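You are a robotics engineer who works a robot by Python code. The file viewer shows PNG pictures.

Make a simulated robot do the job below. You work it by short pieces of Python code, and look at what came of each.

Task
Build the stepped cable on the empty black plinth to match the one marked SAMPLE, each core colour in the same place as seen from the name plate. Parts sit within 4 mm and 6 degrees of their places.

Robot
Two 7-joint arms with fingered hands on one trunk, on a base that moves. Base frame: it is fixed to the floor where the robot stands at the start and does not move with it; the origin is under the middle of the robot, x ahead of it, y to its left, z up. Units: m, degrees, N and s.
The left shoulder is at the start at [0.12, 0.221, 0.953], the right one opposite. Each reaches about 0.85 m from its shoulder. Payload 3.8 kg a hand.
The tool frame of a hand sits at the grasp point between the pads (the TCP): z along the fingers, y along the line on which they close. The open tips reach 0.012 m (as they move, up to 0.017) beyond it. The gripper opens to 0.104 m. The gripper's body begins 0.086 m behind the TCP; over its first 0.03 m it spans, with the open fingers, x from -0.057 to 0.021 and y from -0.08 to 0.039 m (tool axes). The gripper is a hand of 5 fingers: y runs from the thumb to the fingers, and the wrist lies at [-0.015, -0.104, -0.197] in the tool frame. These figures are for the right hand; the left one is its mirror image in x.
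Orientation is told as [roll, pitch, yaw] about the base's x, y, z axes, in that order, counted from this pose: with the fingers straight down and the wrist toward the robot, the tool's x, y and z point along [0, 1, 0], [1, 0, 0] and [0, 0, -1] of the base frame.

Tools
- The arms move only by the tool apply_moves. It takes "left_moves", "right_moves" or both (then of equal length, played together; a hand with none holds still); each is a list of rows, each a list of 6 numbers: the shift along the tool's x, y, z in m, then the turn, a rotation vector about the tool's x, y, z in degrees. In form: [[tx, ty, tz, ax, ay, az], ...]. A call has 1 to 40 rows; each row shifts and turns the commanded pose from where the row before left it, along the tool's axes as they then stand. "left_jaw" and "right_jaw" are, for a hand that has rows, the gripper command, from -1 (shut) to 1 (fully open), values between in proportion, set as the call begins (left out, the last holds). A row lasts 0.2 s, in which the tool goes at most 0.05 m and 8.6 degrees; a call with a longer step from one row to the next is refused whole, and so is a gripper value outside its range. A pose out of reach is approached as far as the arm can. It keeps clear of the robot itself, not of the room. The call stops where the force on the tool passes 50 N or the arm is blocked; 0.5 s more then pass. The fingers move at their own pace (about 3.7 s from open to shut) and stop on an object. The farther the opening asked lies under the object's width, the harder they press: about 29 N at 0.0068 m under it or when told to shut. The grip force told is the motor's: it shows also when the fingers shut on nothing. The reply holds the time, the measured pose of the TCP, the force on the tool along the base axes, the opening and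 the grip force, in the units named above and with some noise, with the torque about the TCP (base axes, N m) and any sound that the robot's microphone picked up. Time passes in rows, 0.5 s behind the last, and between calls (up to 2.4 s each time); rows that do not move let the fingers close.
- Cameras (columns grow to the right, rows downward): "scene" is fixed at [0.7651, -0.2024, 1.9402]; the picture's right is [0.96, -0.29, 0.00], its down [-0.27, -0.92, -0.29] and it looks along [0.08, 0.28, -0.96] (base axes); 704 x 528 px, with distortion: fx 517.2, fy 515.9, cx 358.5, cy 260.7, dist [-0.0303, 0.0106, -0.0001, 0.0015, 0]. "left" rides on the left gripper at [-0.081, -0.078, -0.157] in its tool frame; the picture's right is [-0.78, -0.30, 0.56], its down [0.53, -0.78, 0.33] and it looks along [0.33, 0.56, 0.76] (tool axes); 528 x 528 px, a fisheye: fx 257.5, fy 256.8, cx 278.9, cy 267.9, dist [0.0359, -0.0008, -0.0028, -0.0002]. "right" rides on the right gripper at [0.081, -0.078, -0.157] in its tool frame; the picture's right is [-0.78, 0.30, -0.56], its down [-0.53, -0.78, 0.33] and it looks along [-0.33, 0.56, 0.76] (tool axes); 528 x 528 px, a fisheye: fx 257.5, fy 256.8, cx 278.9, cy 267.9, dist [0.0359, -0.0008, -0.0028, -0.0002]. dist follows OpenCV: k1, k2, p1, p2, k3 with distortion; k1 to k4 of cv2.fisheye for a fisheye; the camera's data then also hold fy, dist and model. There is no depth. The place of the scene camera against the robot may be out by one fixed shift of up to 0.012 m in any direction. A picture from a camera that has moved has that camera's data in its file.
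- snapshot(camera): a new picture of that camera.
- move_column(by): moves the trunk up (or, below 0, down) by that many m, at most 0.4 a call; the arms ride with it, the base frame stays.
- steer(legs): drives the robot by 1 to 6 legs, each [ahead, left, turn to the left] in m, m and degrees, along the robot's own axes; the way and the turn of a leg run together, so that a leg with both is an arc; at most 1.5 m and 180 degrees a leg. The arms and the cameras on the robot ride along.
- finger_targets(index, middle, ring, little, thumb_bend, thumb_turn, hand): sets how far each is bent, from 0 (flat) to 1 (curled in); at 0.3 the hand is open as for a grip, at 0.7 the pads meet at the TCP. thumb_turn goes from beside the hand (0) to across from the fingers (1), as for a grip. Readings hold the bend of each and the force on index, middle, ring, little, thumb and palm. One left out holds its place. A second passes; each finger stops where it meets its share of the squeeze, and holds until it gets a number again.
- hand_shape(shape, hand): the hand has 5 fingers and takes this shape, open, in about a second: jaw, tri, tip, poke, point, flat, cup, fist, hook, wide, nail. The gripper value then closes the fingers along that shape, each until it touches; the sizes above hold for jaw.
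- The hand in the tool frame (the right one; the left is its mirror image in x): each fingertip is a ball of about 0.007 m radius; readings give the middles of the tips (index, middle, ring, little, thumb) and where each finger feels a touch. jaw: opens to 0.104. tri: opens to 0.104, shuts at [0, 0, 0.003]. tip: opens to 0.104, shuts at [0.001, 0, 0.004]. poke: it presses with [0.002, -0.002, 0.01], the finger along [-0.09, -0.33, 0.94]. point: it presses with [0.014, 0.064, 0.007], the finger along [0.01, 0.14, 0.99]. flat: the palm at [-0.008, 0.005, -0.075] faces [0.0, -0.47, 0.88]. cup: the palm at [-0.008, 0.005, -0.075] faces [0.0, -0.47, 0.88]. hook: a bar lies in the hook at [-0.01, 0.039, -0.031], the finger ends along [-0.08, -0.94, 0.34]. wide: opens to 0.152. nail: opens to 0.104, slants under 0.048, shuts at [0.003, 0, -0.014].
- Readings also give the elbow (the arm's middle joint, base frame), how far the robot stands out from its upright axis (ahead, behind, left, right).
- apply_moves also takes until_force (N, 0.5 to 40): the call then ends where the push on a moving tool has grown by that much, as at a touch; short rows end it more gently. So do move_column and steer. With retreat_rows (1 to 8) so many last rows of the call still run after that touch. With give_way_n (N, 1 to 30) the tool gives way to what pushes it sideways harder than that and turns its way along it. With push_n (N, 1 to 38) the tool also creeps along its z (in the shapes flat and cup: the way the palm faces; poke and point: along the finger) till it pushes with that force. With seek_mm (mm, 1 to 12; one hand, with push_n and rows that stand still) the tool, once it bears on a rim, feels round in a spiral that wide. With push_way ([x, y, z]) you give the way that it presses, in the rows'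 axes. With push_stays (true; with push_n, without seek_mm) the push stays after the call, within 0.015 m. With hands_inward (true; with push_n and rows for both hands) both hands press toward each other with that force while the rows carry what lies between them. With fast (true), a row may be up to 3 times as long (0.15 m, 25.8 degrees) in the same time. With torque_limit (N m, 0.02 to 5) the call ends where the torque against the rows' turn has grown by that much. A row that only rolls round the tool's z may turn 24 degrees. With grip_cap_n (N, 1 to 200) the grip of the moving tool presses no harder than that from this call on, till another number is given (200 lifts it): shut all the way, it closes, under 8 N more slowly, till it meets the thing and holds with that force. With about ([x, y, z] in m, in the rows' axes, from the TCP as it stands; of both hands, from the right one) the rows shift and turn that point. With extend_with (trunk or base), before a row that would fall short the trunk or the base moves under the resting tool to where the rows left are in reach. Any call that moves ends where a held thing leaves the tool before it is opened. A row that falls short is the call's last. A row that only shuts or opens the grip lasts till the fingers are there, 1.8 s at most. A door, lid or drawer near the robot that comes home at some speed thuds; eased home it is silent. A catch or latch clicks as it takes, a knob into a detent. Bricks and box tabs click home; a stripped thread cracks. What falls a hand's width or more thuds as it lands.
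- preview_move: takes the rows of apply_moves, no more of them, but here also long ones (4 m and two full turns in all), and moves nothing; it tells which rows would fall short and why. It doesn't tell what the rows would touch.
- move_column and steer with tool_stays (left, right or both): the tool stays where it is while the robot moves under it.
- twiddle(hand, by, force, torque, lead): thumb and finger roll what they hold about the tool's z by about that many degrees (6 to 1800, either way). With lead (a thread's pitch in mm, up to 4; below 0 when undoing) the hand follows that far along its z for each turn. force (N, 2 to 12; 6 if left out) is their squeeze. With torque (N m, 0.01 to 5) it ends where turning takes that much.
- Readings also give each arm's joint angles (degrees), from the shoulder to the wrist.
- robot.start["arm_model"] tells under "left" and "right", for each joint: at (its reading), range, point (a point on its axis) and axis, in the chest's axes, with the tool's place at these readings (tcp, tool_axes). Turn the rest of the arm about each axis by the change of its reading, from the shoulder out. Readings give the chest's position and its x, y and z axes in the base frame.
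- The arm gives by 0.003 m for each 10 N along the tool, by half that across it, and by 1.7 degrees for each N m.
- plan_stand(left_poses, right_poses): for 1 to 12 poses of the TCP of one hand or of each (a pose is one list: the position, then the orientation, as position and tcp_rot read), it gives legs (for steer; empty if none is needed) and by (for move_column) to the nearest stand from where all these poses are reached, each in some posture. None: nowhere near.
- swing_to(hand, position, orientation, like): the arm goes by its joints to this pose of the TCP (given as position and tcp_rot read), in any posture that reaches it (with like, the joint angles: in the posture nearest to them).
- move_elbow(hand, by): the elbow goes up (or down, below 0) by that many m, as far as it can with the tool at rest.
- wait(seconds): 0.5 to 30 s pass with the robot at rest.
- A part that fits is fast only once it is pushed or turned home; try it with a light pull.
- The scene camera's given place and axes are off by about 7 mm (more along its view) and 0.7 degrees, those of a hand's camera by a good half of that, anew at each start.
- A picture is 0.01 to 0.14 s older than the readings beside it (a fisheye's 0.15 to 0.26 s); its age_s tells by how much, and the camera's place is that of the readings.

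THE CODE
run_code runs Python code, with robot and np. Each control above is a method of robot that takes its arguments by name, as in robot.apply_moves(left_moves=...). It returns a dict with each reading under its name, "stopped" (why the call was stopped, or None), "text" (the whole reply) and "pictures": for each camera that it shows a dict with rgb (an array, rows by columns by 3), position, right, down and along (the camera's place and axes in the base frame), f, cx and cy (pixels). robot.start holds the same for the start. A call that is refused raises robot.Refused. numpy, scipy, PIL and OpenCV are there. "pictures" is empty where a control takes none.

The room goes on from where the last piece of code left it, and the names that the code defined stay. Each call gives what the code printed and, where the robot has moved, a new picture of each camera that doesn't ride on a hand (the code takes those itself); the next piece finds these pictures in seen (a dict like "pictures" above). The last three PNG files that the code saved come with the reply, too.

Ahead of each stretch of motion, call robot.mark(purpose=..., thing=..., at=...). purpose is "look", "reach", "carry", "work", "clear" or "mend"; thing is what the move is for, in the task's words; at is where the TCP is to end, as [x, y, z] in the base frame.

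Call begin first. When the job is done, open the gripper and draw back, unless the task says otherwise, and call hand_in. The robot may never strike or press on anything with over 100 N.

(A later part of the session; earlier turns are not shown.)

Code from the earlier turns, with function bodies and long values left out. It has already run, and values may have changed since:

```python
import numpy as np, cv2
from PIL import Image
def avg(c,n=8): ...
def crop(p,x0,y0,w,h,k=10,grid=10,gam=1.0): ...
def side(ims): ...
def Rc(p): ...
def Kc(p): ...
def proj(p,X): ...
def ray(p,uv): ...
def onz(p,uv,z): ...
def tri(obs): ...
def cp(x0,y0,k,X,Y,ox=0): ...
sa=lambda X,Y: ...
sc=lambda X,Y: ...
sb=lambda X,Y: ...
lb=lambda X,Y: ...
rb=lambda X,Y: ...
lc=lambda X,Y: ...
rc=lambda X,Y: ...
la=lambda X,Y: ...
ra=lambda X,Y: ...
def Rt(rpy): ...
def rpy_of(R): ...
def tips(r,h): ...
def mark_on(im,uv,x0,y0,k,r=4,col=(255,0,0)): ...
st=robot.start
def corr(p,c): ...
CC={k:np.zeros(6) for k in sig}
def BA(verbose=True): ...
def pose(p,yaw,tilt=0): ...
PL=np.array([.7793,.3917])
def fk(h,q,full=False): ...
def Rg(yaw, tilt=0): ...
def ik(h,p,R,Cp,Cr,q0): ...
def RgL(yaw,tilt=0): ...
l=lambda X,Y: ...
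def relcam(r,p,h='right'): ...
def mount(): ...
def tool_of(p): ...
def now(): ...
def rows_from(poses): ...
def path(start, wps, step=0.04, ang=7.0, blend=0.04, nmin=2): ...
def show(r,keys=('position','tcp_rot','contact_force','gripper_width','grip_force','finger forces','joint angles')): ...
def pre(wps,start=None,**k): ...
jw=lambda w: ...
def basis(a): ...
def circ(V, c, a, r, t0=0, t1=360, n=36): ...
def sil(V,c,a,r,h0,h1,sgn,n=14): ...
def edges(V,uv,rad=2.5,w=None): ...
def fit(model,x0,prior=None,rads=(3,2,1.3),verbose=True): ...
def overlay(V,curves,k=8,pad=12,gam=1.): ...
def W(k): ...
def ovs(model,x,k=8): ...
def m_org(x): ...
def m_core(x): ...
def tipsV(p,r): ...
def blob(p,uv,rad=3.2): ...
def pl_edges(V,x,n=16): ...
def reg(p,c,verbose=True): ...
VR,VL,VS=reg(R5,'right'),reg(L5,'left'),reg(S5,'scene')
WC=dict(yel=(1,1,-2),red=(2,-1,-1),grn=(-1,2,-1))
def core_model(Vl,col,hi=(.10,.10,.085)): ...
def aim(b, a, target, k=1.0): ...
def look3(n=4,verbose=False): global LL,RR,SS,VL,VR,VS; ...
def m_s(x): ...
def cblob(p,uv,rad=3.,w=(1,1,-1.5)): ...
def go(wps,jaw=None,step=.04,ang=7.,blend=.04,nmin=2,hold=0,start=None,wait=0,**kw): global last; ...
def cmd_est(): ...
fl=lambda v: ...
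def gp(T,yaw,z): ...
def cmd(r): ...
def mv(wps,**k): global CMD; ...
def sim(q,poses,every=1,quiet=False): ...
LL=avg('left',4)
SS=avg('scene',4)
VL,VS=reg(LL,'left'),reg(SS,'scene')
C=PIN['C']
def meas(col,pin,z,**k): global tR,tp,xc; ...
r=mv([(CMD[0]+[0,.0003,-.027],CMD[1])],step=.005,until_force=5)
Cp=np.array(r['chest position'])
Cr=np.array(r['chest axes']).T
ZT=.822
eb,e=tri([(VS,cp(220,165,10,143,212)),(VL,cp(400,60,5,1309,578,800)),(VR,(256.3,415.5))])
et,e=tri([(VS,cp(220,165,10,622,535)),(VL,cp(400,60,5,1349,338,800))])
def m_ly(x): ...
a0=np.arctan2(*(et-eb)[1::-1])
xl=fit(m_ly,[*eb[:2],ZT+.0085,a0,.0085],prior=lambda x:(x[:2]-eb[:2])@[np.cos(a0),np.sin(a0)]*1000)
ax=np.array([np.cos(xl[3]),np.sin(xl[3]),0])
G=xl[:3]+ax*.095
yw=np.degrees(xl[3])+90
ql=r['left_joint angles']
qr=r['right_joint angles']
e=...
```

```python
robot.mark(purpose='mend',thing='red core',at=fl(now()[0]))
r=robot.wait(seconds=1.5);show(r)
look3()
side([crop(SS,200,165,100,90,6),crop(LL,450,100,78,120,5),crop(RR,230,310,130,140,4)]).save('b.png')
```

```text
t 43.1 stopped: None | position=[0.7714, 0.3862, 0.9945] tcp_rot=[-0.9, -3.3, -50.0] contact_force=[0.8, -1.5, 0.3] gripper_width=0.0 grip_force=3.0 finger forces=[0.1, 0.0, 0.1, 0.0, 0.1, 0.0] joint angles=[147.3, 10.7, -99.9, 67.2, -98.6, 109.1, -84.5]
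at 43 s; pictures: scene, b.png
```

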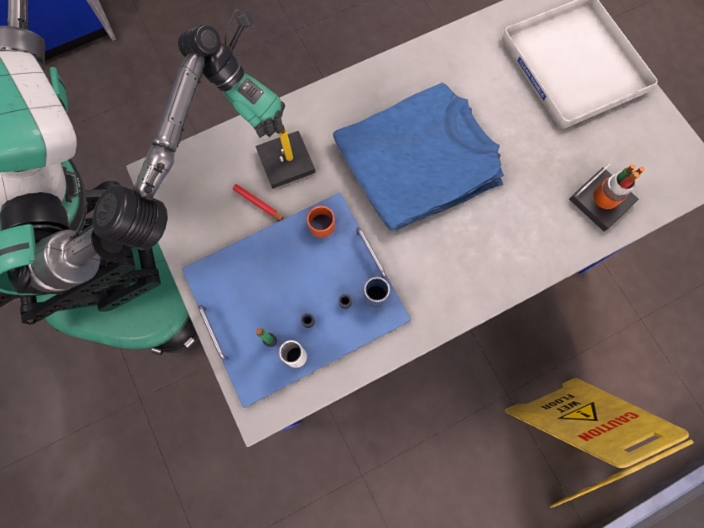

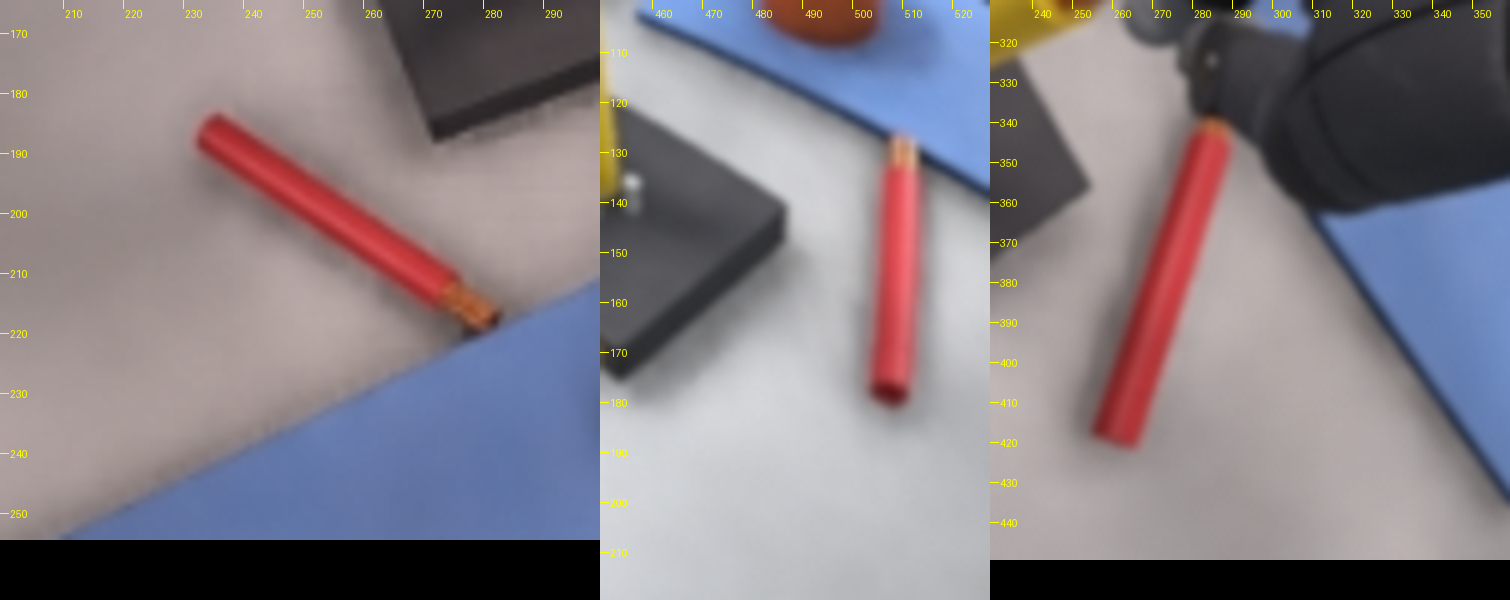

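```python
eb,e=tri([(VS,cp(220,165,10,143,212)),(VL,cp(450,100,5,889,394,600)),(VR,cp(230,310,4,1114,441,990))]);print(eb,e)
a0=np.arctan2(*(et-eb)[1::-1])
xl=fit(m_ly,[*eb[:2],ZT+.0085,a0,.0085],prior=lambda x:(x[:2]-eb[:2])@[np.cos(a0),np.sin(a0)]*1000);ovs(m_ly,xl,6).save('a.png');print(np.degrees(xl[3]))
ax=np.array([np.cos(xl[3]),np.sin(xl[3]),0]);G=xl[:3]+ax*.098;G[2]=ZT+.0115;yw=np.degrees(xl[3])+90
CMD=cmd(r)
def pv(wps,start=None,h='right'):
    t=robot.preview_move(**{h+'_moves':rows_from([start or CMD]+[(np.array(p,float),R) for p,R in wps])})['text']
    return ' / '.join(l for l in t.split('\n') if 'fingertips' not in l)
Lp=(np.array(r['left_position']),Rt(r['left_tcp_rot']))
for t in (0,8,15):
    for y in (60,75,90):
        w=[(CMD[0]+[-.02,0,.04],CMD[1]),(G+[-.02,-.02,.15],Rg(yw,t)),(G,Rg(yw,t)),(G+[-.03,0,.1],Rg(yw,t-10)),([.70,.36,.98],Rg(y,t-90)),([*C[:2],.975],Rg(y,t-90)),([*C[:2],.94],Rg(y,t-90))]
        print('R',t,y,pv(w)[:420])
for t in (0,8):
    for y in (60,75,90):
        w=[(G+[-.05,.05,.2],RgL(yw,t)),(G,RgL(yw,t)),(G+[-.03,0,.1],RgL(yw,t+10)),([.70,.38,.98],RgL(y,t+90)),([*C[:2],.975],RgL(y,t+90)),([*C[:2],.94],RgL(y,t+90))]
        print('L',t,y,pv(w,Lp,'left')[:420])
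```

```text
[0.6474 0.363  0.8277] [array([0.2, 0.1]), array([-0. , -0.1]), array([0. , 0.5])]
fit [ 0.6469  0.3626  0.8263 -0.9116  0.008 ] med res 0.1 n 121
-52.23182722038387
R 0 60 every row is in reach
R 0 75 right hand would fall short: row 5, 6, 7 (row 5: joint 4, 5, 7 at its end (1 is at the shoulder); short by 0.005 m and 5.0 degrees; another posture of the arm reaches the last pose; with extend_with the robot looks for a place from which the rows are in reach)
R 0 90 right hand would fall short: row 5, 6, 7 (row 5: joint 4, 5, 7 at its end (1 is at the shoulder); short by 0.007 m and 7.0 degrees; another posture of the arm reaches the last pose; with extend_with the robot looks for a place from which the rows are in reach)
R 8 60 every row is in reach
R 8 75 right hand would fall short: row 7 (row 7: joint 5, 7 at its end (1 is at the shoulder); short by 0.013 m and 0.0 degrees; another posture of the arm reaches the last pose; with extend_with the robot looks for a place from which the rows are in reach)
R 8 90 right hand would fall short: row 5, 7 (row 5: joint 7 at its end (1 is at the shoulder); short by 0.064 m and 65.0 degrees; another posture of the arm reaches the last pose; with extend_with the robot looks for a place from which the rows are in reach)
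R 15 60 right hand would fall short: row 3 (row 3: joint 7 at its end (1 is at the shoulder); short by 0.009 m and 1.0 degrees; another posture of the arm reaches the last pose; with extend_with the robot looks for a place from which the rows are in reach)
R 15 75 right hand would fall short: row 3 (row 3: joint 7 at its end (1 is at the shoulder); short by 0.009 m and 1.0 degrees; another posture of the arm reaches the last pose; with extend_with the robot looks for a place from which the rows are in reach)
R 15 90 right hand would fall short: row 3, 5, 6, 7 (row 3: joint 7 at its end (1 is at the shoulder); short by 0.009 m and 1.0 degrees; another posture of the arm reaches the last pose; with extend_with the robot looks for a place from which the rows are in reach)
L 0 60 left hand would fall short: row 1, 2, 3, 4 (row 1: the arm would meet the other arm; short by 0.103 m and 9.0 degrees; another posture of the arm reaches the last pose; with extend_with the robot looks for a place from which the rows are in reach)
L 0 75 left hand would fall short: row 1, 2, 3, 4, 5, 6 (row 1: the arm would meet the other arm; short by 0.103 m and 9.0 degrees; another posture of the arm reaches the last pose; with extend_with the robot looks for a place from which the rows are in reach)
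L 0 90 left hand would fall short: row 1, 2, 3, 4, 5, 6 (row 1: the arm would meet the other arm; short by 0.103 m and 9.0 degrees; another posture of the arm reaches the last pose; with extend_with the robot looks for a place from which the rows are in reach)
L 8 60 left hand would fall short: row 1, 2, 3, 4 (row 1: the arm would meet the other arm; short by 0.091 m and 8.0 degrees; another posture of the arm reaches the last pose; with extend_with the robot looks for a place from which the rows are in reach)
L 8 75 left hand would fall short: row 1, 2, 3, 4, 5 (row 1: the arm would meet the other arm; short by 0.091 m and 8.0 degrees; another posture of the arm reaches the last pose; with extend_with the robot looks for a place from which the rows are in reach)
L 8 90 left hand would fall short: row 1, 2, 3, 4, 5, 6 (row 1: the arm would meet the other arm; short by 0.091 m and 8.0 degrees; another posture of the arm reaches the last pose; with extend_with the robot looks for a place from which the rows are in reach)
at 43 s; pictures: scene, a.png
```

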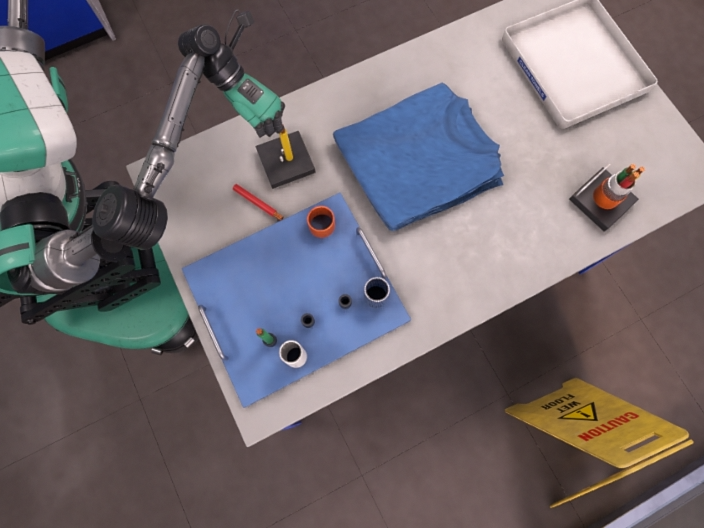

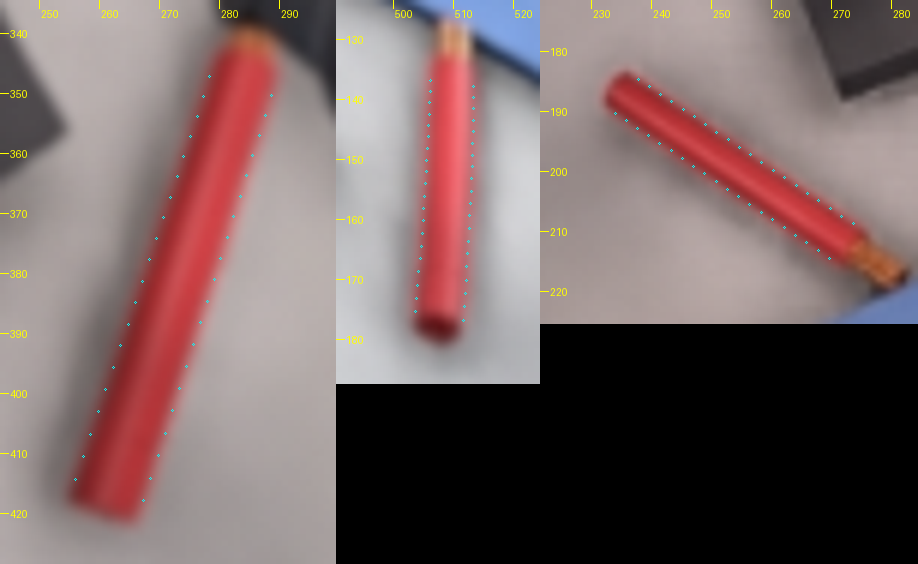

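```python
qr=r['right_joint angles']
for dx,dy in ((0,0),(0,-.1),(0,-.2),(-.05,-.1),(-.05,-.2)):
    cp_=Cp+[dx,dy,0];print('base',dx,dy)
    for t in (8,):
        q,e,el=ik('right',G,Rg(yw,t),cp_,Cr,qr);print('pick',t,np.round(q),round(e,1),np.round(el,2))
        for y in (60,70,80,90):
            q2,e,el=ik('right',[*C[:2],.94],Rg(y,t-90),cp_,Cr,q);print('   place',y,np.round(q2),round(e,1),np.round(el,2))
    for p,y,t in [([.636,-.014,.955],-20,0),([*PL,1.03],5,0),([.679,-.063,.9],-20,0),([.882,.0116,.875],-20,25),([.815,.2,.86],-20,40),([*PL,1.08],10,0),([*PL,1.06],0,25),([*PL,.875],0,40),([*PL,.875],-30,40),([*PL,1.04],-20,40)]:
        q,e,el=ik('right',p,Rg(y,t),cp_,Cr,st['right_joint angles']);print('   ',np.round(p,2),y,t,np.round(q),round(e,1),np.round(el,2))
```

```text
base 0 0
pick 8 [ 102.   63.  -65.  108.  -87.   69. -172.] 0.0 [ 0.4  -0.01  0.94]
   place 60 [ 144.   37. -114.  124. -161.   71. -159.] 0.0 [0.47 0.09 1.07]
   place 70 [ 148.   43. -119.  127. -164.   57. -160.] 3.1 [0.44 0.06 1.07]
   place 80 [ 139.   53. -109.  127. -164.   43. -172.] 5.8 [0.43 0.02 1.03]
   place 90 [ 145.   57. -117.  125. -164.   25. -172.] 9.1 [0.41 0.01 1.04]
    [ 0.64 -0.01  0.96] -20 0 [  70.   93.  -14.  106.  -99.   90. -148.] 0.0 [ 0.26 -0.05  0.98]
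    [0.78 0.39 1.03] 5 0 [ 141.   26.  -83.   76.  -97.   89. -135.] 0.0 [0.49 0.14 1.08]
    [ 0.68 -0.06  0.9 ] -20 0 [  88.   90.  -41.   97. -104.   80. -154.] 0.0 [ 0.27 -0.05  0.96]
    [0.88 0.01 0.88] -20 25 [ 114.   55.  -71.   50.  -91.   63. -159.] 0.0 [0.44 0.02 0.97]
    [0.82 0.2  0.86] -20 40 [  99.   69.  -65.   99. -102.   51. -115.] 0.0 [ 0.37 -0.02  0.93]
    [0.78 0.39 1.08] 10 0 [ 144.   22.  -80.   65.  -94.   91. -145.] 0.0 [0.49 0.16 1.1 ]
    [0.78 0.39 1.06] 0 25 [ 134.   34.  -71.   79.  -92.   81. -123.] 0.0 [0.48 0.1  1.05]
    [0.78 0.39 0.88] 0 40 [ 107.   52.  -72.  103. -101.   52. -114.] 0.0 [0.45 0.03 0.94]
    [0.78 0.39 0.88] -30 40 [ 117.   49.  -84.  114. -128.   69.  -64.] 0.0 [0.46 0.04 0.97]
    [0.78 0.39 1.04] -20 40 [ 128.   43.  -70.   97. -105.   75.  -89.] 0.0 [0.47 0.06 1.02]
base 0 -0.1
pick 8 [ 112.   50.  -77.  108.  -93.   65. -157.] 0.0 [ 0.45 -0.07  0.96]
   place 60 [ 142.   17. -111.  112. -155.   77. -156.] 0.0 [0.5  0.08 1.08]
   place 70 [ 146.   22. -116.  117. -159.   65. -153.] 0.0 [0.49 0.05 1.1 ]
   place 80 [ 137.   33. -107.  119. -164.   54. -165.] 3.8 [0.49 0.   1.05]
   place 90 [ 133.   40. -104.  119. -164.   39. -172.] 6.2 [ 0.48 -0.03  1.03]
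    [ 0.64 -0.01  0.96] -20 0 [ 119.   83.  -60.  117. -102.   99. -131.] 0.0 [ 0.3  -0.15  0.97]
    [0.78 0.39 1.03] 5 0 [ 142.    9.  -85.   63.  -97.   88. -131.] 0.0 [0.5  0.12 1.1 ]
    [ 0.68 -0.06  0.9 ] -20 0 [ 107.   85.  -59.  111. -107.   87. -138.] 0.0 [ 0.3  -0.15  0.96]
    [0.88 0.01 0.88] -20 25 [ 113.   55.  -73.   69.  -99.   62. -139.] 0.0 [ 0.44 -0.08  0.96]
    [0.82 0.2  0.86] -20 40 [ 104.   59.  -71.  104. -115.   54.  -97.] 0.0 [ 0.42 -0.1   0.93]
    [0.78 0.39 1.08] 10 0 [ 146.    5.  -81.   52.  -94.   90. -142.] 0.0 [0.49 0.14 1.11]
    [0.78 0.39 1.06] 0 25 [ 136.   20.  -74.   73.  -95.   80. -116.] 0.0 [0.5  0.06 1.07]
    [0.78 0.39 0.88] 0 40 [ 112.   38.  -79.   99. -110.   52.  -99.] 0.0 [ 0.5  -0.02  0.95]
    [0.78 0.39 0.88] -30 40 [ 124.   31.  -91.  106. -129.   71.  -53.] 0.0 [0.51 0.02 1.  ]
    [0.78 0.39 1.04] -20 40 [ 132.   28.  -76.   91. -109.   75.  -80.] 0.0 [0.5  0.03 1.05]
base 0 -0.2
pick 8 [ 118.   34.  -83.  102.  -98.   63. -145.] 0.0 [ 0.5  -0.1   0.98]
   place 60 [ 146.   -5. -113.   93. -145.   75. -152.] 0.0 [0.49 0.09 1.1 ]
   place 70 [ 147.    2. -114.  101. -152.   66. -151.] 0.0 [0.5  0.05 1.11]
   place 80 [ 145.   10. -114.  106. -160.   56. -152.] 0.0 [0.5  0.02 1.1 ]
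   place 90 [ 128.   21.  -99.  108. -164.   47. -172.] 3.9 [ 0.52 -0.04  1.02]
    [ 0.64 -0.01  0.96] -20 0 [ 134.   71.  -75.  123. -101.  103. -114.] 0.0 [ 0.36 -0.23  1.  ]
    [0.78 0.39 1.03] 5 0 [ 144.  -13.  -86.   37.  -96.   86. -134.] 0.0 [0.48 0.14 1.1 ]
    [ 0.68 -0.06  0.9 ] -20 0 [ 121.   76.  -73.  118. -109.   93. -122.] 0.0 [ 0.34 -0.24  0.97]
    [0.88 0.01 0.88] -20 25 [ 115.   50.  -76.   78. -106.   63. -122.] 0.0 [ 0.46 -0.17  0.96]
    [0.82 0.2  0.86] -20 40 [ 112.   46.  -81.  103. -123.   57.  -81.] 0.0 [ 0.47 -0.15  0.95]
    [0.78 0.39 1.08] 10 0 [ 150.  -23.  -90.   14.  -85.   86. -151.] 4.0 [0.45 0.18 1.11]
    [0.78 0.39 1.06] 0 25 [ 139.    3.  -77.   57.  -96.   77. -113.] 0.0 [0.51 0.05 1.09]
    [0.78 0.39 0.88] 0 40 [ 117.   21.  -84.   89. -115.   52.  -89.] 0.0 [ 0.53 -0.04  0.97]
    [0.78 0.39 0.88] -30 40 [ 128.   12.  -96.   92. -126.   71.  -47.] 0.0 [0.53 0.01 1.03]
    [0.78 0.39 1.04] -20 40 [ 136.   11.  -80.   78. -111.   74.  -75.] 0.0 [0.51 0.01 1.07]
base -0.05 -0.1
pick 8 [ 117.   45.  -83.   95.  -88.   62. -164.] 0.0 [ 0.42 -0.04  0.97]
   place 60 [ 142.   14. -114.  102. -155.   69. -156.] 0.0 [0.46 0.09 1.08]
   place 70 [ 145.   20. -117.  107. -161.   57. -154.] 0.0 [0.44 0.06 1.09]
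   place 80 [ 130.   32. -102.  109. -164.   47. -172.] 4.0 [0.45 0.01 1.02]
   place 90 [ 133.   36. -106.  108. -164.   31. -172.] 6.4 [ 0.44 -0.01  1.03]
    [ 0.64 -0.01  0.96] -20 0 [ 126.   76.  -70.  108. -106.   96. -133.] 0.0 [ 0.29 -0.14  0.98]
    [0.78 0.39 1.03] 5 0 [ 141.    0.  -85.   43.  -97.   84. -142.] 0.0 [0.45 0.17 1.09]
    [ 0.68 -0.06  0.9 ] -20 0 [ 118.   77.  -72.  100. -110.   85. -140.] 0.0 [ 0.29 -0.14  0.97]
    [0.88 0.01 0.88] -20 25 [ 116.   42.  -75.   47.  -96.   61. -148.] 0.0 [ 0.43 -0.04  0.97]
    [0.82 0.2  0.86] -20 40 [ 109.   52.  -77.   91. -111.   51. -102.] 0.0 [ 0.4  -0.07  0.95]
    [0.78 0.39 1.08] 10 0 [ 146.  -12.  -83.   16.  -94.   86. -160.] 0.0 [0.43 0.23 1.11]
    [0.78 0.39 1.06] 0 25 [ 136.   13.  -75.   56.  -94.   77. -125.] 0.0 [0.46 0.1  1.07]
    [0.78 0.39 0.88] 0 40 [ 113.   32.  -80.   85. -105.   50. -109.] 0.0 [0.46 0.01 0.96]
    [0.78 0.39 0.88] -30 40 [ 123.   27.  -92.   94. -128.   66.  -59.] 0.0 [0.47 0.03 1.  ]
    [0.78 0.39 1.04] -20 40 [ 132.   23.  -77.   78. -109.   71.  -87.] 0.0 [0.46 0.05 1.05]
base -0.05 -0.2
pick 8 [ 118.   29.  -84.   89.  -94.   62. -153.] 0.0 [ 0.46 -0.08  0.98]
   place 60 [ 143.   -6. -116.   83. -146.   67. -154.] 0.0 [0.45 0.1  1.09]
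   place 70 [ 145.    1. -117.   91. -153.   58. -152.] 0.0 [0.45 0.06 1.09]
   place 80 [ 143.    8. -116.   95. -161.   48. -152.] 0.0 [0.46 0.02 1.09]
   place 90 [ 129.   19. -101.   97. -164.   39. -172.] 3.4 [ 0.47 -0.03  1.02]
    [ 0.64 -0.01  0.96] -20 0 [ 135.   65.  -80.  113. -104.   99. -117.] 0.0 [ 0.33 -0.21  1.01]
    [0.78 0.39 1.03] 5 0 [ 143.  -23.  -90.   14.  -92.   79. -146.] 14.1 [0.42 0.18 1.08]
    [ 0.68 -0.06  0.9 ] -20 0 [ 125.   69.  -80.  108. -111.   89. -124.] 0.0 [ 0.32 -0.22  0.99]
    [0.88 0.01 0.88] -20 25 [ 115.   39.  -74.   59. -106.   62. -131.] 0.0 [ 0.44 -0.12  0.97]
    [0.82 0.2  0.86] -20 40 [ 114.   40.  -83.   90. -119.   53.  -88.] 0.0 [ 0.44 -0.13  0.96]
    [0.78 0.39 1.08] 10 0 [ 146.  -23.  -83.   11.  -94.   79. -154.] 27.5 [0.41 0.18 1.1 ]
    [0.78 0.39 1.06] 0 25 [ 140.   -7.  -79.   34.  -92.   74. -127.] 0.0 [0.45 0.11 1.09]
    [0.78 0.39 0.88] 0 40 [ 117.   16.  -85.   75. -108.   48. -100.] 0.0 [ 0.48 -0.01  0.97]
    [0.78 0.39 0.88] -30 40 [ 126.    9.  -95.   80. -125.   66.  -54.] 0.0 [0.48 0.03 1.02]
    [0.78 0.39 1.04] -20 40 [ 135.    6.  -81.   64. -109.   69.  -83.] 0.0 [0.47 0.04 1.07]
at 43 s; pictures: none, as the robot has not moved
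```

```python
robot.mark(purpose='mend',thing='red core lying on the table',at=fl(G))
r=robot.steer(legs=[[0,-.11,0]]);show(r);print(r['robot x, y, heading'])
assert not r['stopped']
r=robot.hand_shape(shape='tri',hand='right');show(r);print(r['right_fingertips'],r['right_bend'])
Cp=np.array(r['chest position']);Cr=np.array(r['chest axes']).T
CMD=cmd(r);print(CMD[0],rpy_of(CMD[1]),now()[0])
for t in (0,8,12):
    for y in (65,75,85):
        w=[(G+[0,0,.08],Rg(yw,t)),(G,Rg(yw,t)),(G+[-.01,0,.08],Rg(yw,t-10)),([.72,.37,.98],Rg(y,t-90)),([*C[:2],.975],Rg(y,t-90)),([*C[:2],.94],Rg(y,t-90))]
        print('R',t,y,pv(w)[:220])
```

```text
t 44.9 stopped: None | position=[0.7707, 0.2795, 0.9942] tcp_rot=[-0.8, -3.4, -49.8] contact_force=[-1.1, 0.3, 0.9] gripper_width=0.0 grip_force=2.9 finger forces=[0.0, 0.0, 0.0, 0.0, 0.1, 0.1] joint angles=[147.3, 10.7, -99.9, 67.2, -98.6, 109.1, -84.5]
[0.1255, 0.351, 0.1]
t 45.8 stopped: None | position=[0.7707, 0.2792, 0.9942] tcp_rot=[-0.8, -3.4, -49.8] contact_force=[0.1, 0.8, 0.0] gripper_width=0.093 grip_force=0.1 finger forces=[0.0, 0.0, 0.0, 0.0, 0.1, 0.0] joint angles=[147.3, 10.7, -99.9, 67.2, -98.6, 109.1, -84.5]
[[0.0092, 0.0535, 0.0037], [-0.0093, 0.0513, 0.0036], [-0.0254, -0.0075, -0.0561], [-0.0373, -0.0082, -0.0633], [-0.0021, -0.059, 0.0019]] [0.33, 0.36, 0.96, 0.97, 0.34, 0.99]
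[0.773  0.2777 0.9936] [ -0.9176  -3.381  -49.8932] [0.7715 0.2798 0.993 ]
R 0 65 every row is in reach
R 0 75 right hand would fall short: row 6 (row 6: joint 1, 5 at its end (1 is at the shoulder); short by 0.031 m and 0.0 degrees; another posture of the arm reaches the last pose; with extend_with the robot looks for a place fr
R 0 85 right hand would fall short: row 4, 5, 6 (row 4: joint 5, 7 at its end (1 is at the shoulder); short by 0.006 m and 6.0 degrees; another posture of the arm reaches the last pose; with extend_with the robot looks for a pl
R 8 65 every row is in reach
R 8 75 every row is in reach
R 8 85 right hand would fall short: row 6 (row 6: joint 5, 7 at its end (1 is at the shoulder); short by 0.012 m and 0.0 degrees; another posture of the arm reaches the last pose; with extend_with the robot looks for a place fr
R 12 65 every row is in reach
R 12 75 every row is in reach
R 12 85 every row is in reach
at 46 s; pictures: scene
```

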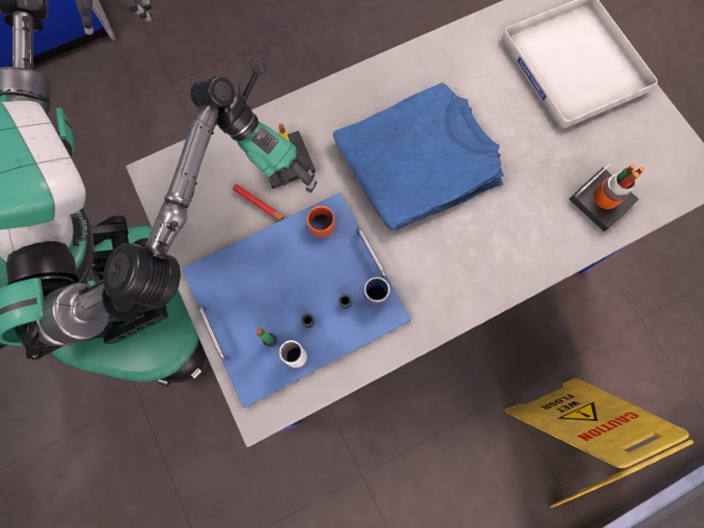

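```python
TP=8
wps=[(G+[.005,0,.10],Rg(yw-8,TP)),(G+[0,0,.035],Rg(yw,TP))]
o=sim(r['right_joint angles'],path(CMD,wps+[(G,Rg(yw,TP))],step=.03,blend=.03),3)
assert o[:,9].min()>.945
robot.mark(purpose='mend',thing='red core lying on the table',at=fl(G))
r=mv(wps,jaw=jw(.034),step=.03,blend=.03,hold=2);print(r['right_elbow'],r['right_fingertips'])
R8=avg('right',4);L8=avg('left',4);V=corr(R8,CC['right']);V2=corr(L8,CC['left'])
Image.fromarray(R8['rgb']).resize((1056,1056),Image.LANCZOS).save('a.png')
side([overlay(v,[sil(v,xl[:3],ax,.0085,0,.12,s) for s in (1,-1)]+[tipsV(R8,r)[[0,1,4]]],6) for v in (V,V2)]).save('b.png')
```

```text
0 [0.773 0.278 0.994] [ -1.  -3. -50.] [ 147.   10. -100.   67.  -99.  109.  -85.] elb [0.491 0.107 1.111] wr [0.712 0.331 1.143]
3 [0.763 0.279 0.983] [  0.  -2. -36.] [147.  19. -98.  79. -99. 102. -90.] elb [0.485 0.065 1.107] wr [0.692 0.312 1.134]
6 [0.747 0.281 0.968] [  2.  -0. -16.] [ 145.   30.  -94.   92.  -98.   91. -103.] elb [0.475 0.012 1.09 ] wr [0.671 0.28  1.12 ]
9 [0.731 0.283 0.952] [5. 0. 5.] [ 140.   39.  -90.   99.  -95.   79. -120.] elb [ 0.465 -0.029  1.064] wr [0.663 0.249 1.104]
12 [0.715 0.285 0.936] [ 7.  0. 26.] [ 134.   45.  -86.  102.  -87.   71. -142.] elb [ 0.457 -0.055  1.036] wr [0.666 0.223 1.086]
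15 [0.707 0.285 0.862] [ 8.  0. 38.] [ 126.   49.  -88.  106.  -86.   62. -156.] elb [ 0.454 -0.071  0.999] wr [0.673 0.213 1.012]
17 [0.707 0.285 0.833] [ 8.  0. 38.] [ 123.   50.  -90.  107.  -88.   59. -155.] elb [ 0.454 -0.074  0.989] wr [0.673 0.213 0.983]
t 50.1 stopped: None | position=[0.7048, 0.2864, 0.8674] tcp_rot=[7.9, 0.0, 37.8] contact_force=[-0.6, 0.8, -1.1] gripper_width=0.0336 grip_force=0.0 finger forces=[0.0, 0.0, 0.0, 0.0, 0.1, 0.0] joint angles=[124.6, 49.0, -86.1, 106.0, -86.0, 62.9, -155.6]
   tool [0.7061 0.2856 0.867 ] [ 8.02  0.   37.73] err mm [-0.9  0.4 -1.5] rows 18 ['stops so far: 1']
[0.4535, -0.0689, 0.9965] [[0.0086, 0.0247, 0.0039], [-0.0089, 0.0242, 0.0035], [-0.0254, -0.0075, -0.0561], [-0.0363, -0.0074, -0.0614], [0.0007, -0.025, 0.0029]]
at 50 s; pictures: scene, a.png, b.png
```

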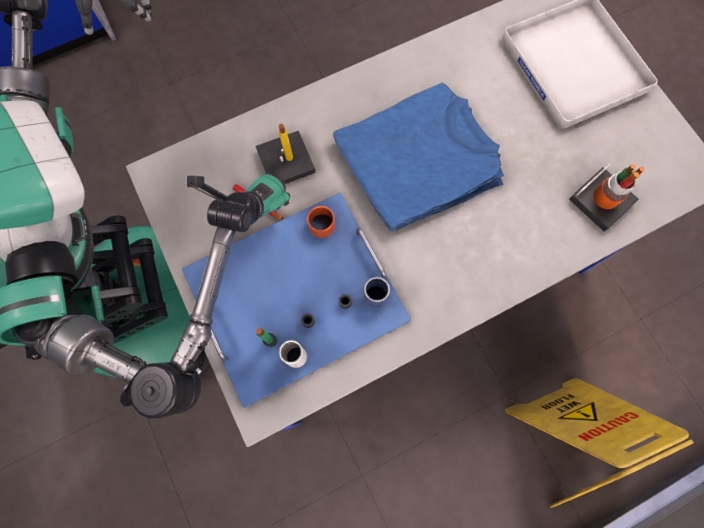

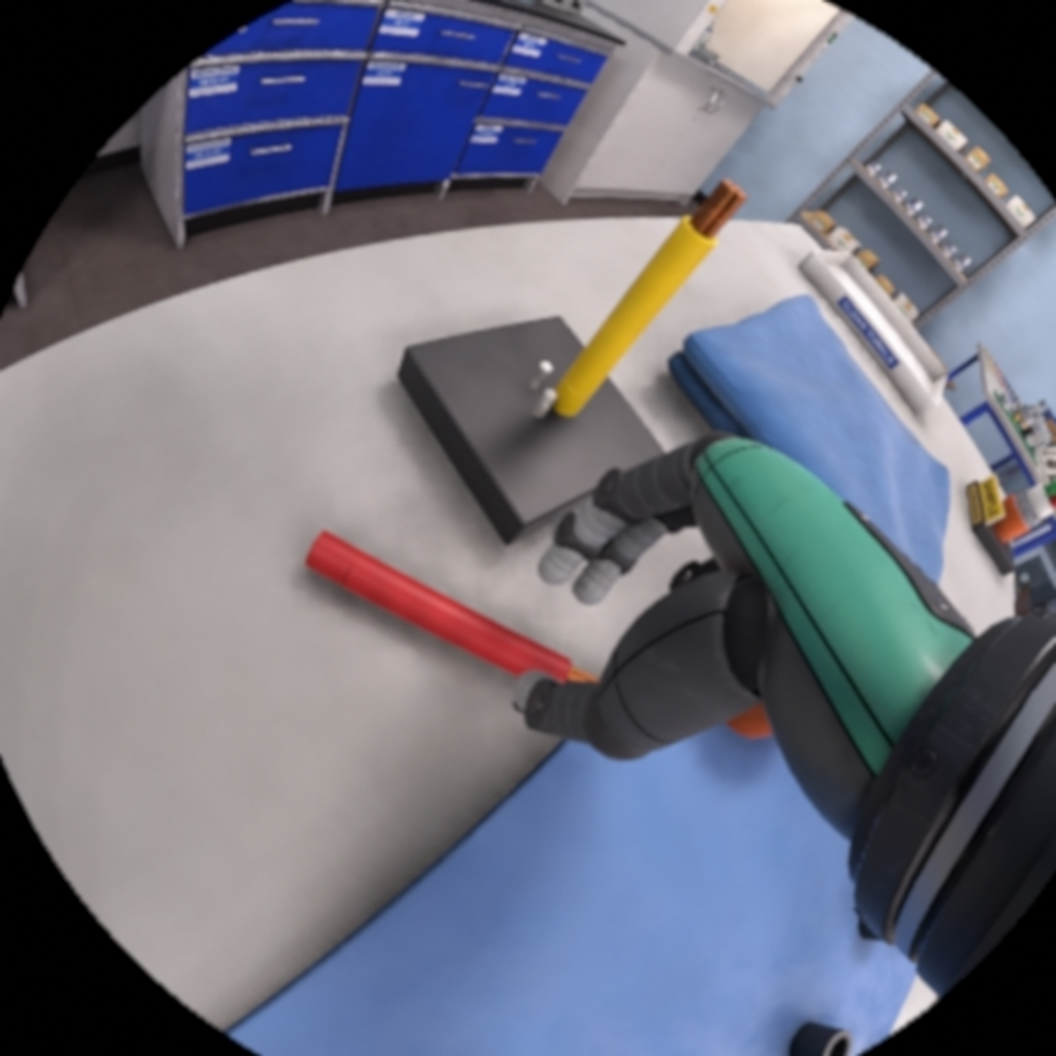

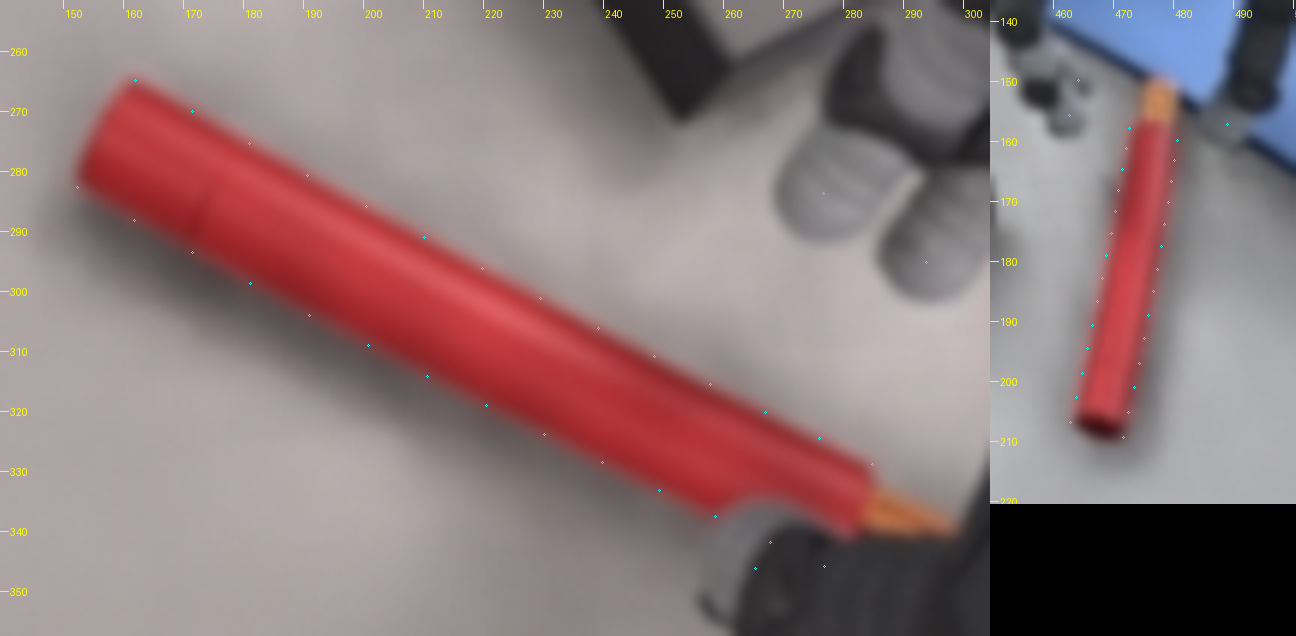

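```python
crop(R8,255,165,60,55,16,gam=.7).save('c.png')
G2=G-.002*ax+Rg(yw)[:,1]*.001
r=mv([(np.r_[G2[:2],.826],Rg(yw,TP))],step=.005,until_force=2.5);print(r['right_elbow'],r['right_fingertips'],r.get('right_touch'),CMD[0])
R9=avg('right',3);L9=avg('left',3);V=corr(R9,CC['right']);V2=corr(L9,CC['left'])
side([overlay(v,[sil(v,xl[:3],ax,.0085,0,.12,s) for s in (1,-1)]+[tipsV(R9,r)[[0,1,4]]],6) for v in (V,V2)]).save('b.png')
print(tipsV(R9,r))
```

```text
t 52.7 stopped: stopped in row 11 (right hand): the force on the tool changed by as much as was asked; the commanded pose now lies on the row's line, as far along as the tool got | position=[0.7053, 0.2868, 0.8342] tcp_rot=[7.9, 0.0, 37.8] contact_force=[0.2, 0.3, 1.6] gripper_width=0.033 grip_force=0.2 finger forces=[0.0, 0.8, 0.0, 0.0, 0.0, 0.0] joint angles=[123.1, 49.8, -89.4, 107.9, -88.8, 58.8, -154.6]
   tool [0.7051 0.2862 0.8338] [ 7.99  0.04 37.69] err mm [-1.5 -1.2  7.8] rows 11 ['stops so far: 1']
[0.4542, -0.074, 0.991] [[0.0086, 0.0247, 0.0039], [-0.0089, 0.0242, 0.0035], [-0.0254, -0.0075, -0.0561], [-0.0363, -0.0074, -0.0614], [0.0007, -0.025, 0.0029]] [None, [-0.0135, 0.0227, 0.0115], None, None, None] [0.7055 0.2879 0.8329]
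[[0.7191 0.3085 0.8311]
 [0.7293 0.2944 0.8291]
 [0.7193 0.2556 0.8858]
 [0.7264 0.2465 0.8896]
 [0.6846 0.2718 0.831 ]]
at 53 s; pictures: scene, c.png, b.png
```

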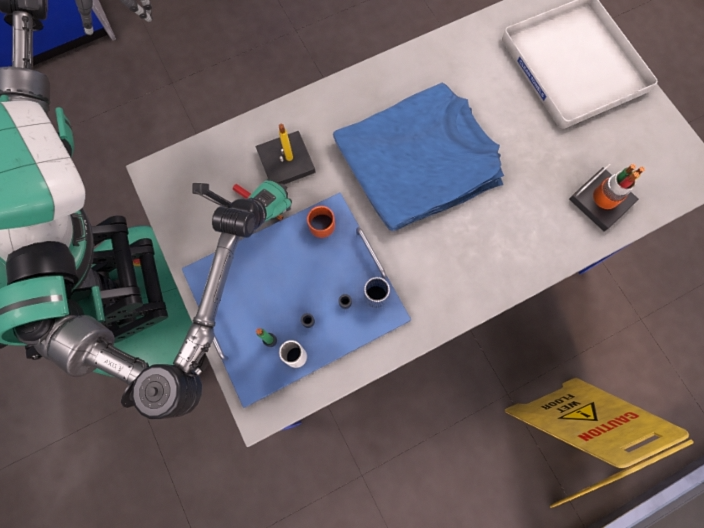

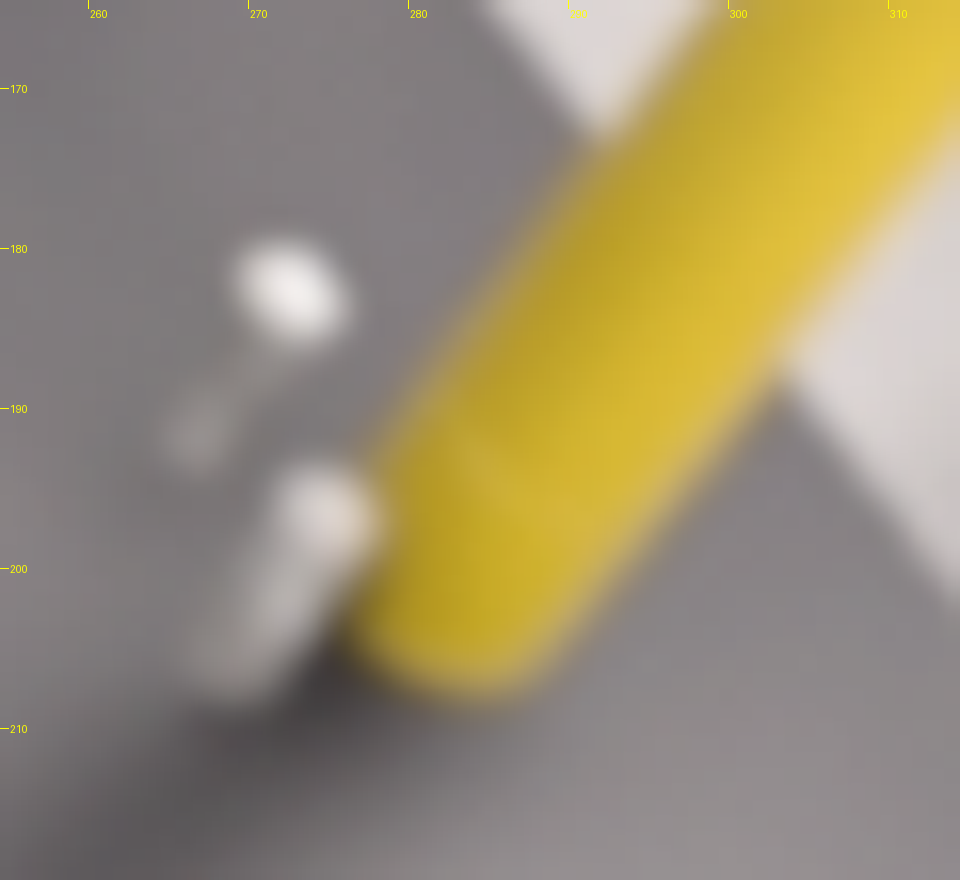

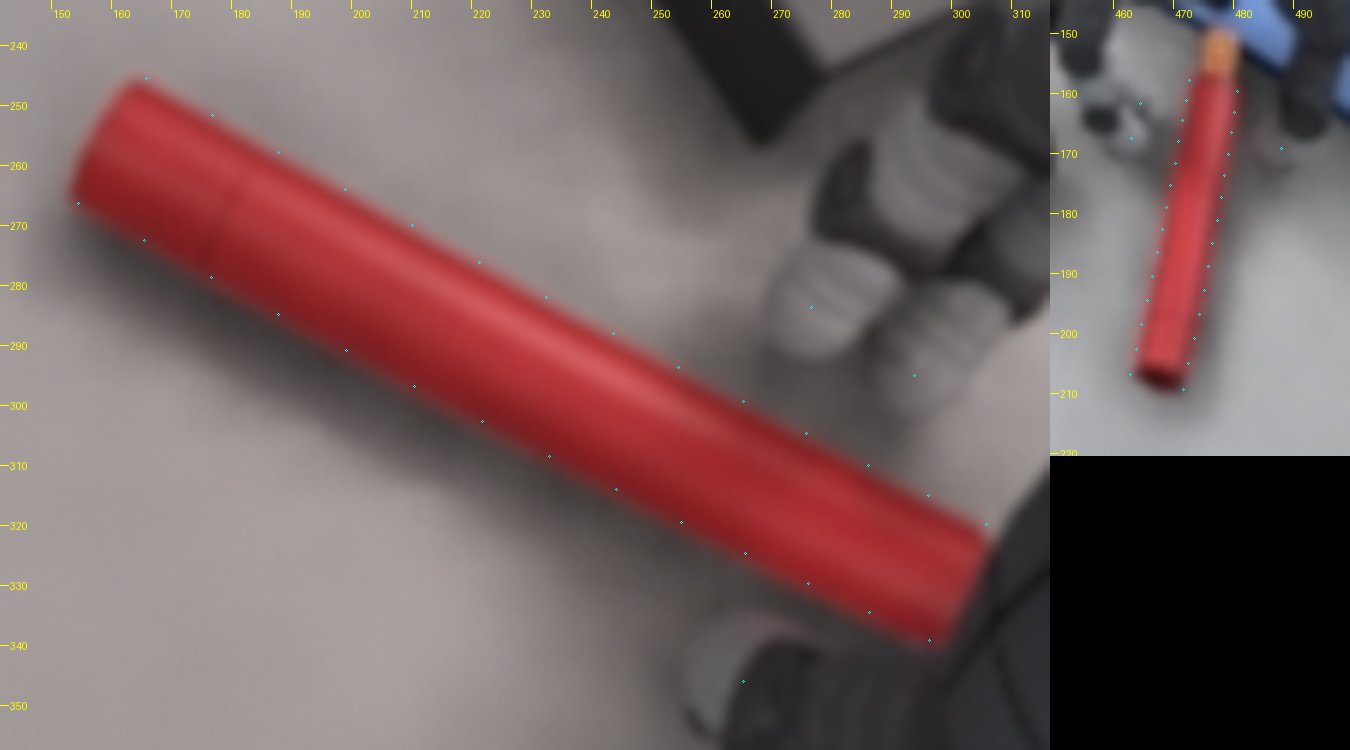

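```python
r=robot.apply_moves(right_moves=[[0]*6]*7,right_jaw=-1,grip_cap_n=10);show(r)
def grip(r):
    T=np.array(r['right_fingertips'])
    for i,c in enumerate(r.get('right_touch') or []):
        if c is not None:print('  finger',i,'tip',T[i]*1000,'touch',np.array(c)*1000)
    print('  mean force',r.get('right_mean force'),'elbow',r['right_elbow'])
grip(r)
R10=avg('right',3);L10=avg('left',3);V=corr(R10,CC['right']);V2=corr(L10,CC['left'])
side([overlay(v,[sil(v,xl[:3],ax,.0085,0,.12,s) for s in (1,-1)]+[tipsV(R10,r)[[0,1,4]]],6) for v in (V,V2)]).save('b.png')
print(tipsV(R10,r))
```

```text
t 55.9 stopped: None | position=[0.7051, 0.287, 0.8338] tcp_rot=[7.9, 0.0, 37.8] contact_force=[-0.8, 0.1, 2.1] gripper_width=0.0114 grip_force=10.2 finger forces=[4.8, 5.4, 0.0, 0.0, 10.1, 0.0] joint angles=[123.0, 49.8, -89.4, 107.9, -88.8, 58.7, -154.6]
  finger 0 tip [ 7.  12.9  4. ] touch [7.9 7.6 4.7]
  finger 1 tip [-9.4 12.9  4.1] touch [-9.3  8.   4. ]
  finger 4 tip [  0.1 -14.2   2.9] touch [ 0.2 -9.4  3.7]
  mean force [-0.07, 0.16, 1.24] elbow [0.453, -0.0724, 0.9893]
[[0.7105 0.3002 0.8303]
 [0.7204 0.2874 0.8279]
 [0.7214 0.2562 0.8943]
 [0.7289 0.2466 0.8972]
 [0.6933 0.2781 0.8305]]
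at 56 s; pictures: scene, b.png
```

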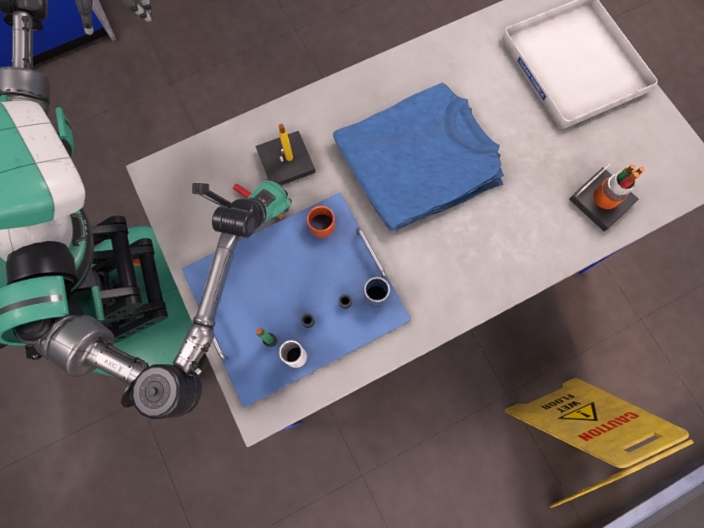

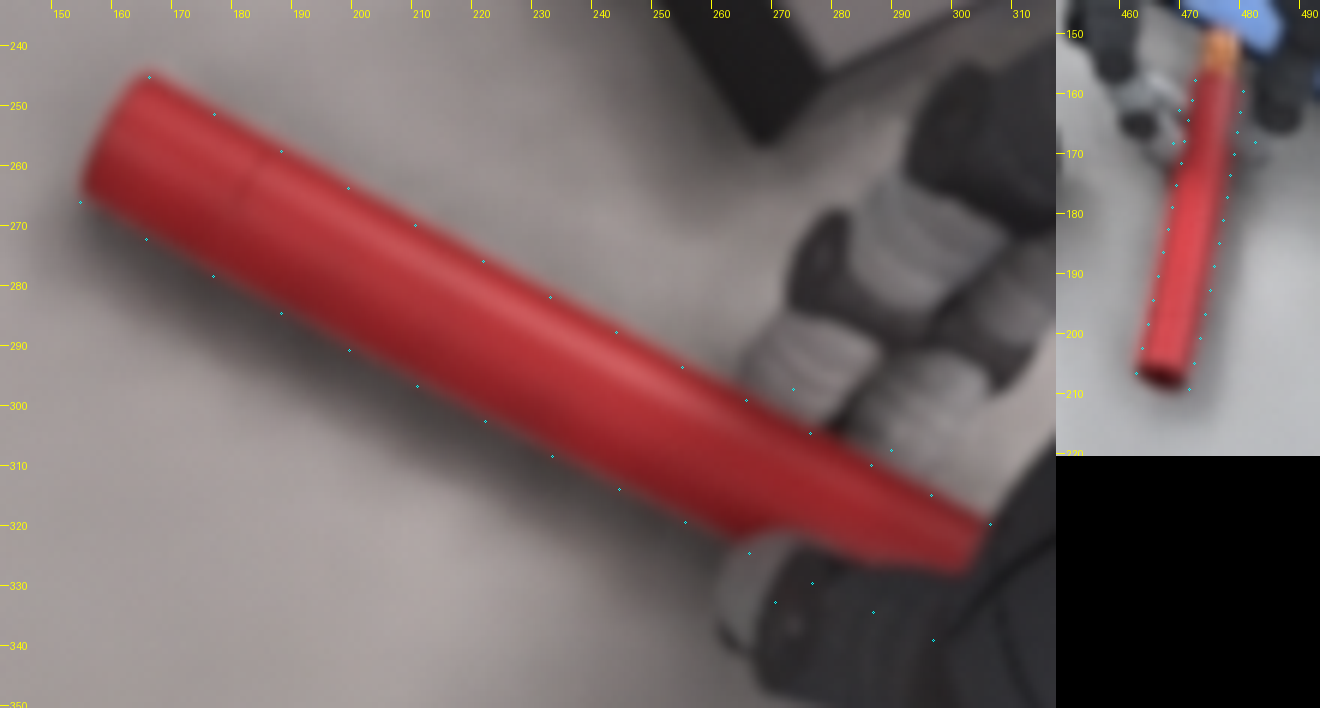

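```python
CMD=cmd(r)
robot.mark(purpose='mend',thing='red core, from the table to its pin',at=fl(np.r_[C[:2],.938]))
r=mv([(CMD[0]+[0,0,.008],Rg(yw,TP)),(CMD[0]+[-.002,.003,.035],Rg(yw,TP-12))],step=.009,ang=4,blend=.004,hold=2);grip(r)
R11=avg('right',3);V=corr(R11,CC['right'])
side([crop(R10,130,225,200,130,4),crop(R11,130,225,200,130,4)]).save('b.png')
```

```text
t 57.6 stopped: None | position=[0.7041, 0.2898, 0.867] tcp_rot=[-4.0, 0.1, 37.7] contact_force=[0.0, -0.5, -0.7] gripper_width=0.0111 grip_force=9.9 finger forces=[3.9, 5.1, 0.0, 0.0, 9.2, 0.0] joint angles=[129.5, 45.8, -89.8, 110.3, -96.2, 66.4, -150.3]
   tool [0.7036 0.288  0.8669] [-4.1   0.13 37.68] err mm [ 0.  -2.9 -1.1] rows 8 ['stops so far: 1']
  finger 0 tip [ 7.  12.9  4. ] touch [8.1 8.  5.5]
  finger 1 tip [-9.4 12.9  4.1] touch [-9.4  7.7  3.8]
  finger 4 tip [  0.1 -14.2   2.9] touch [ 0.  -8.5  3.6]
  mean force [-0.27, 0.0, -1.17] elbow [0.4617, -0.0591, 1.0158]
at 58 s; pictures: scene, b.png
```

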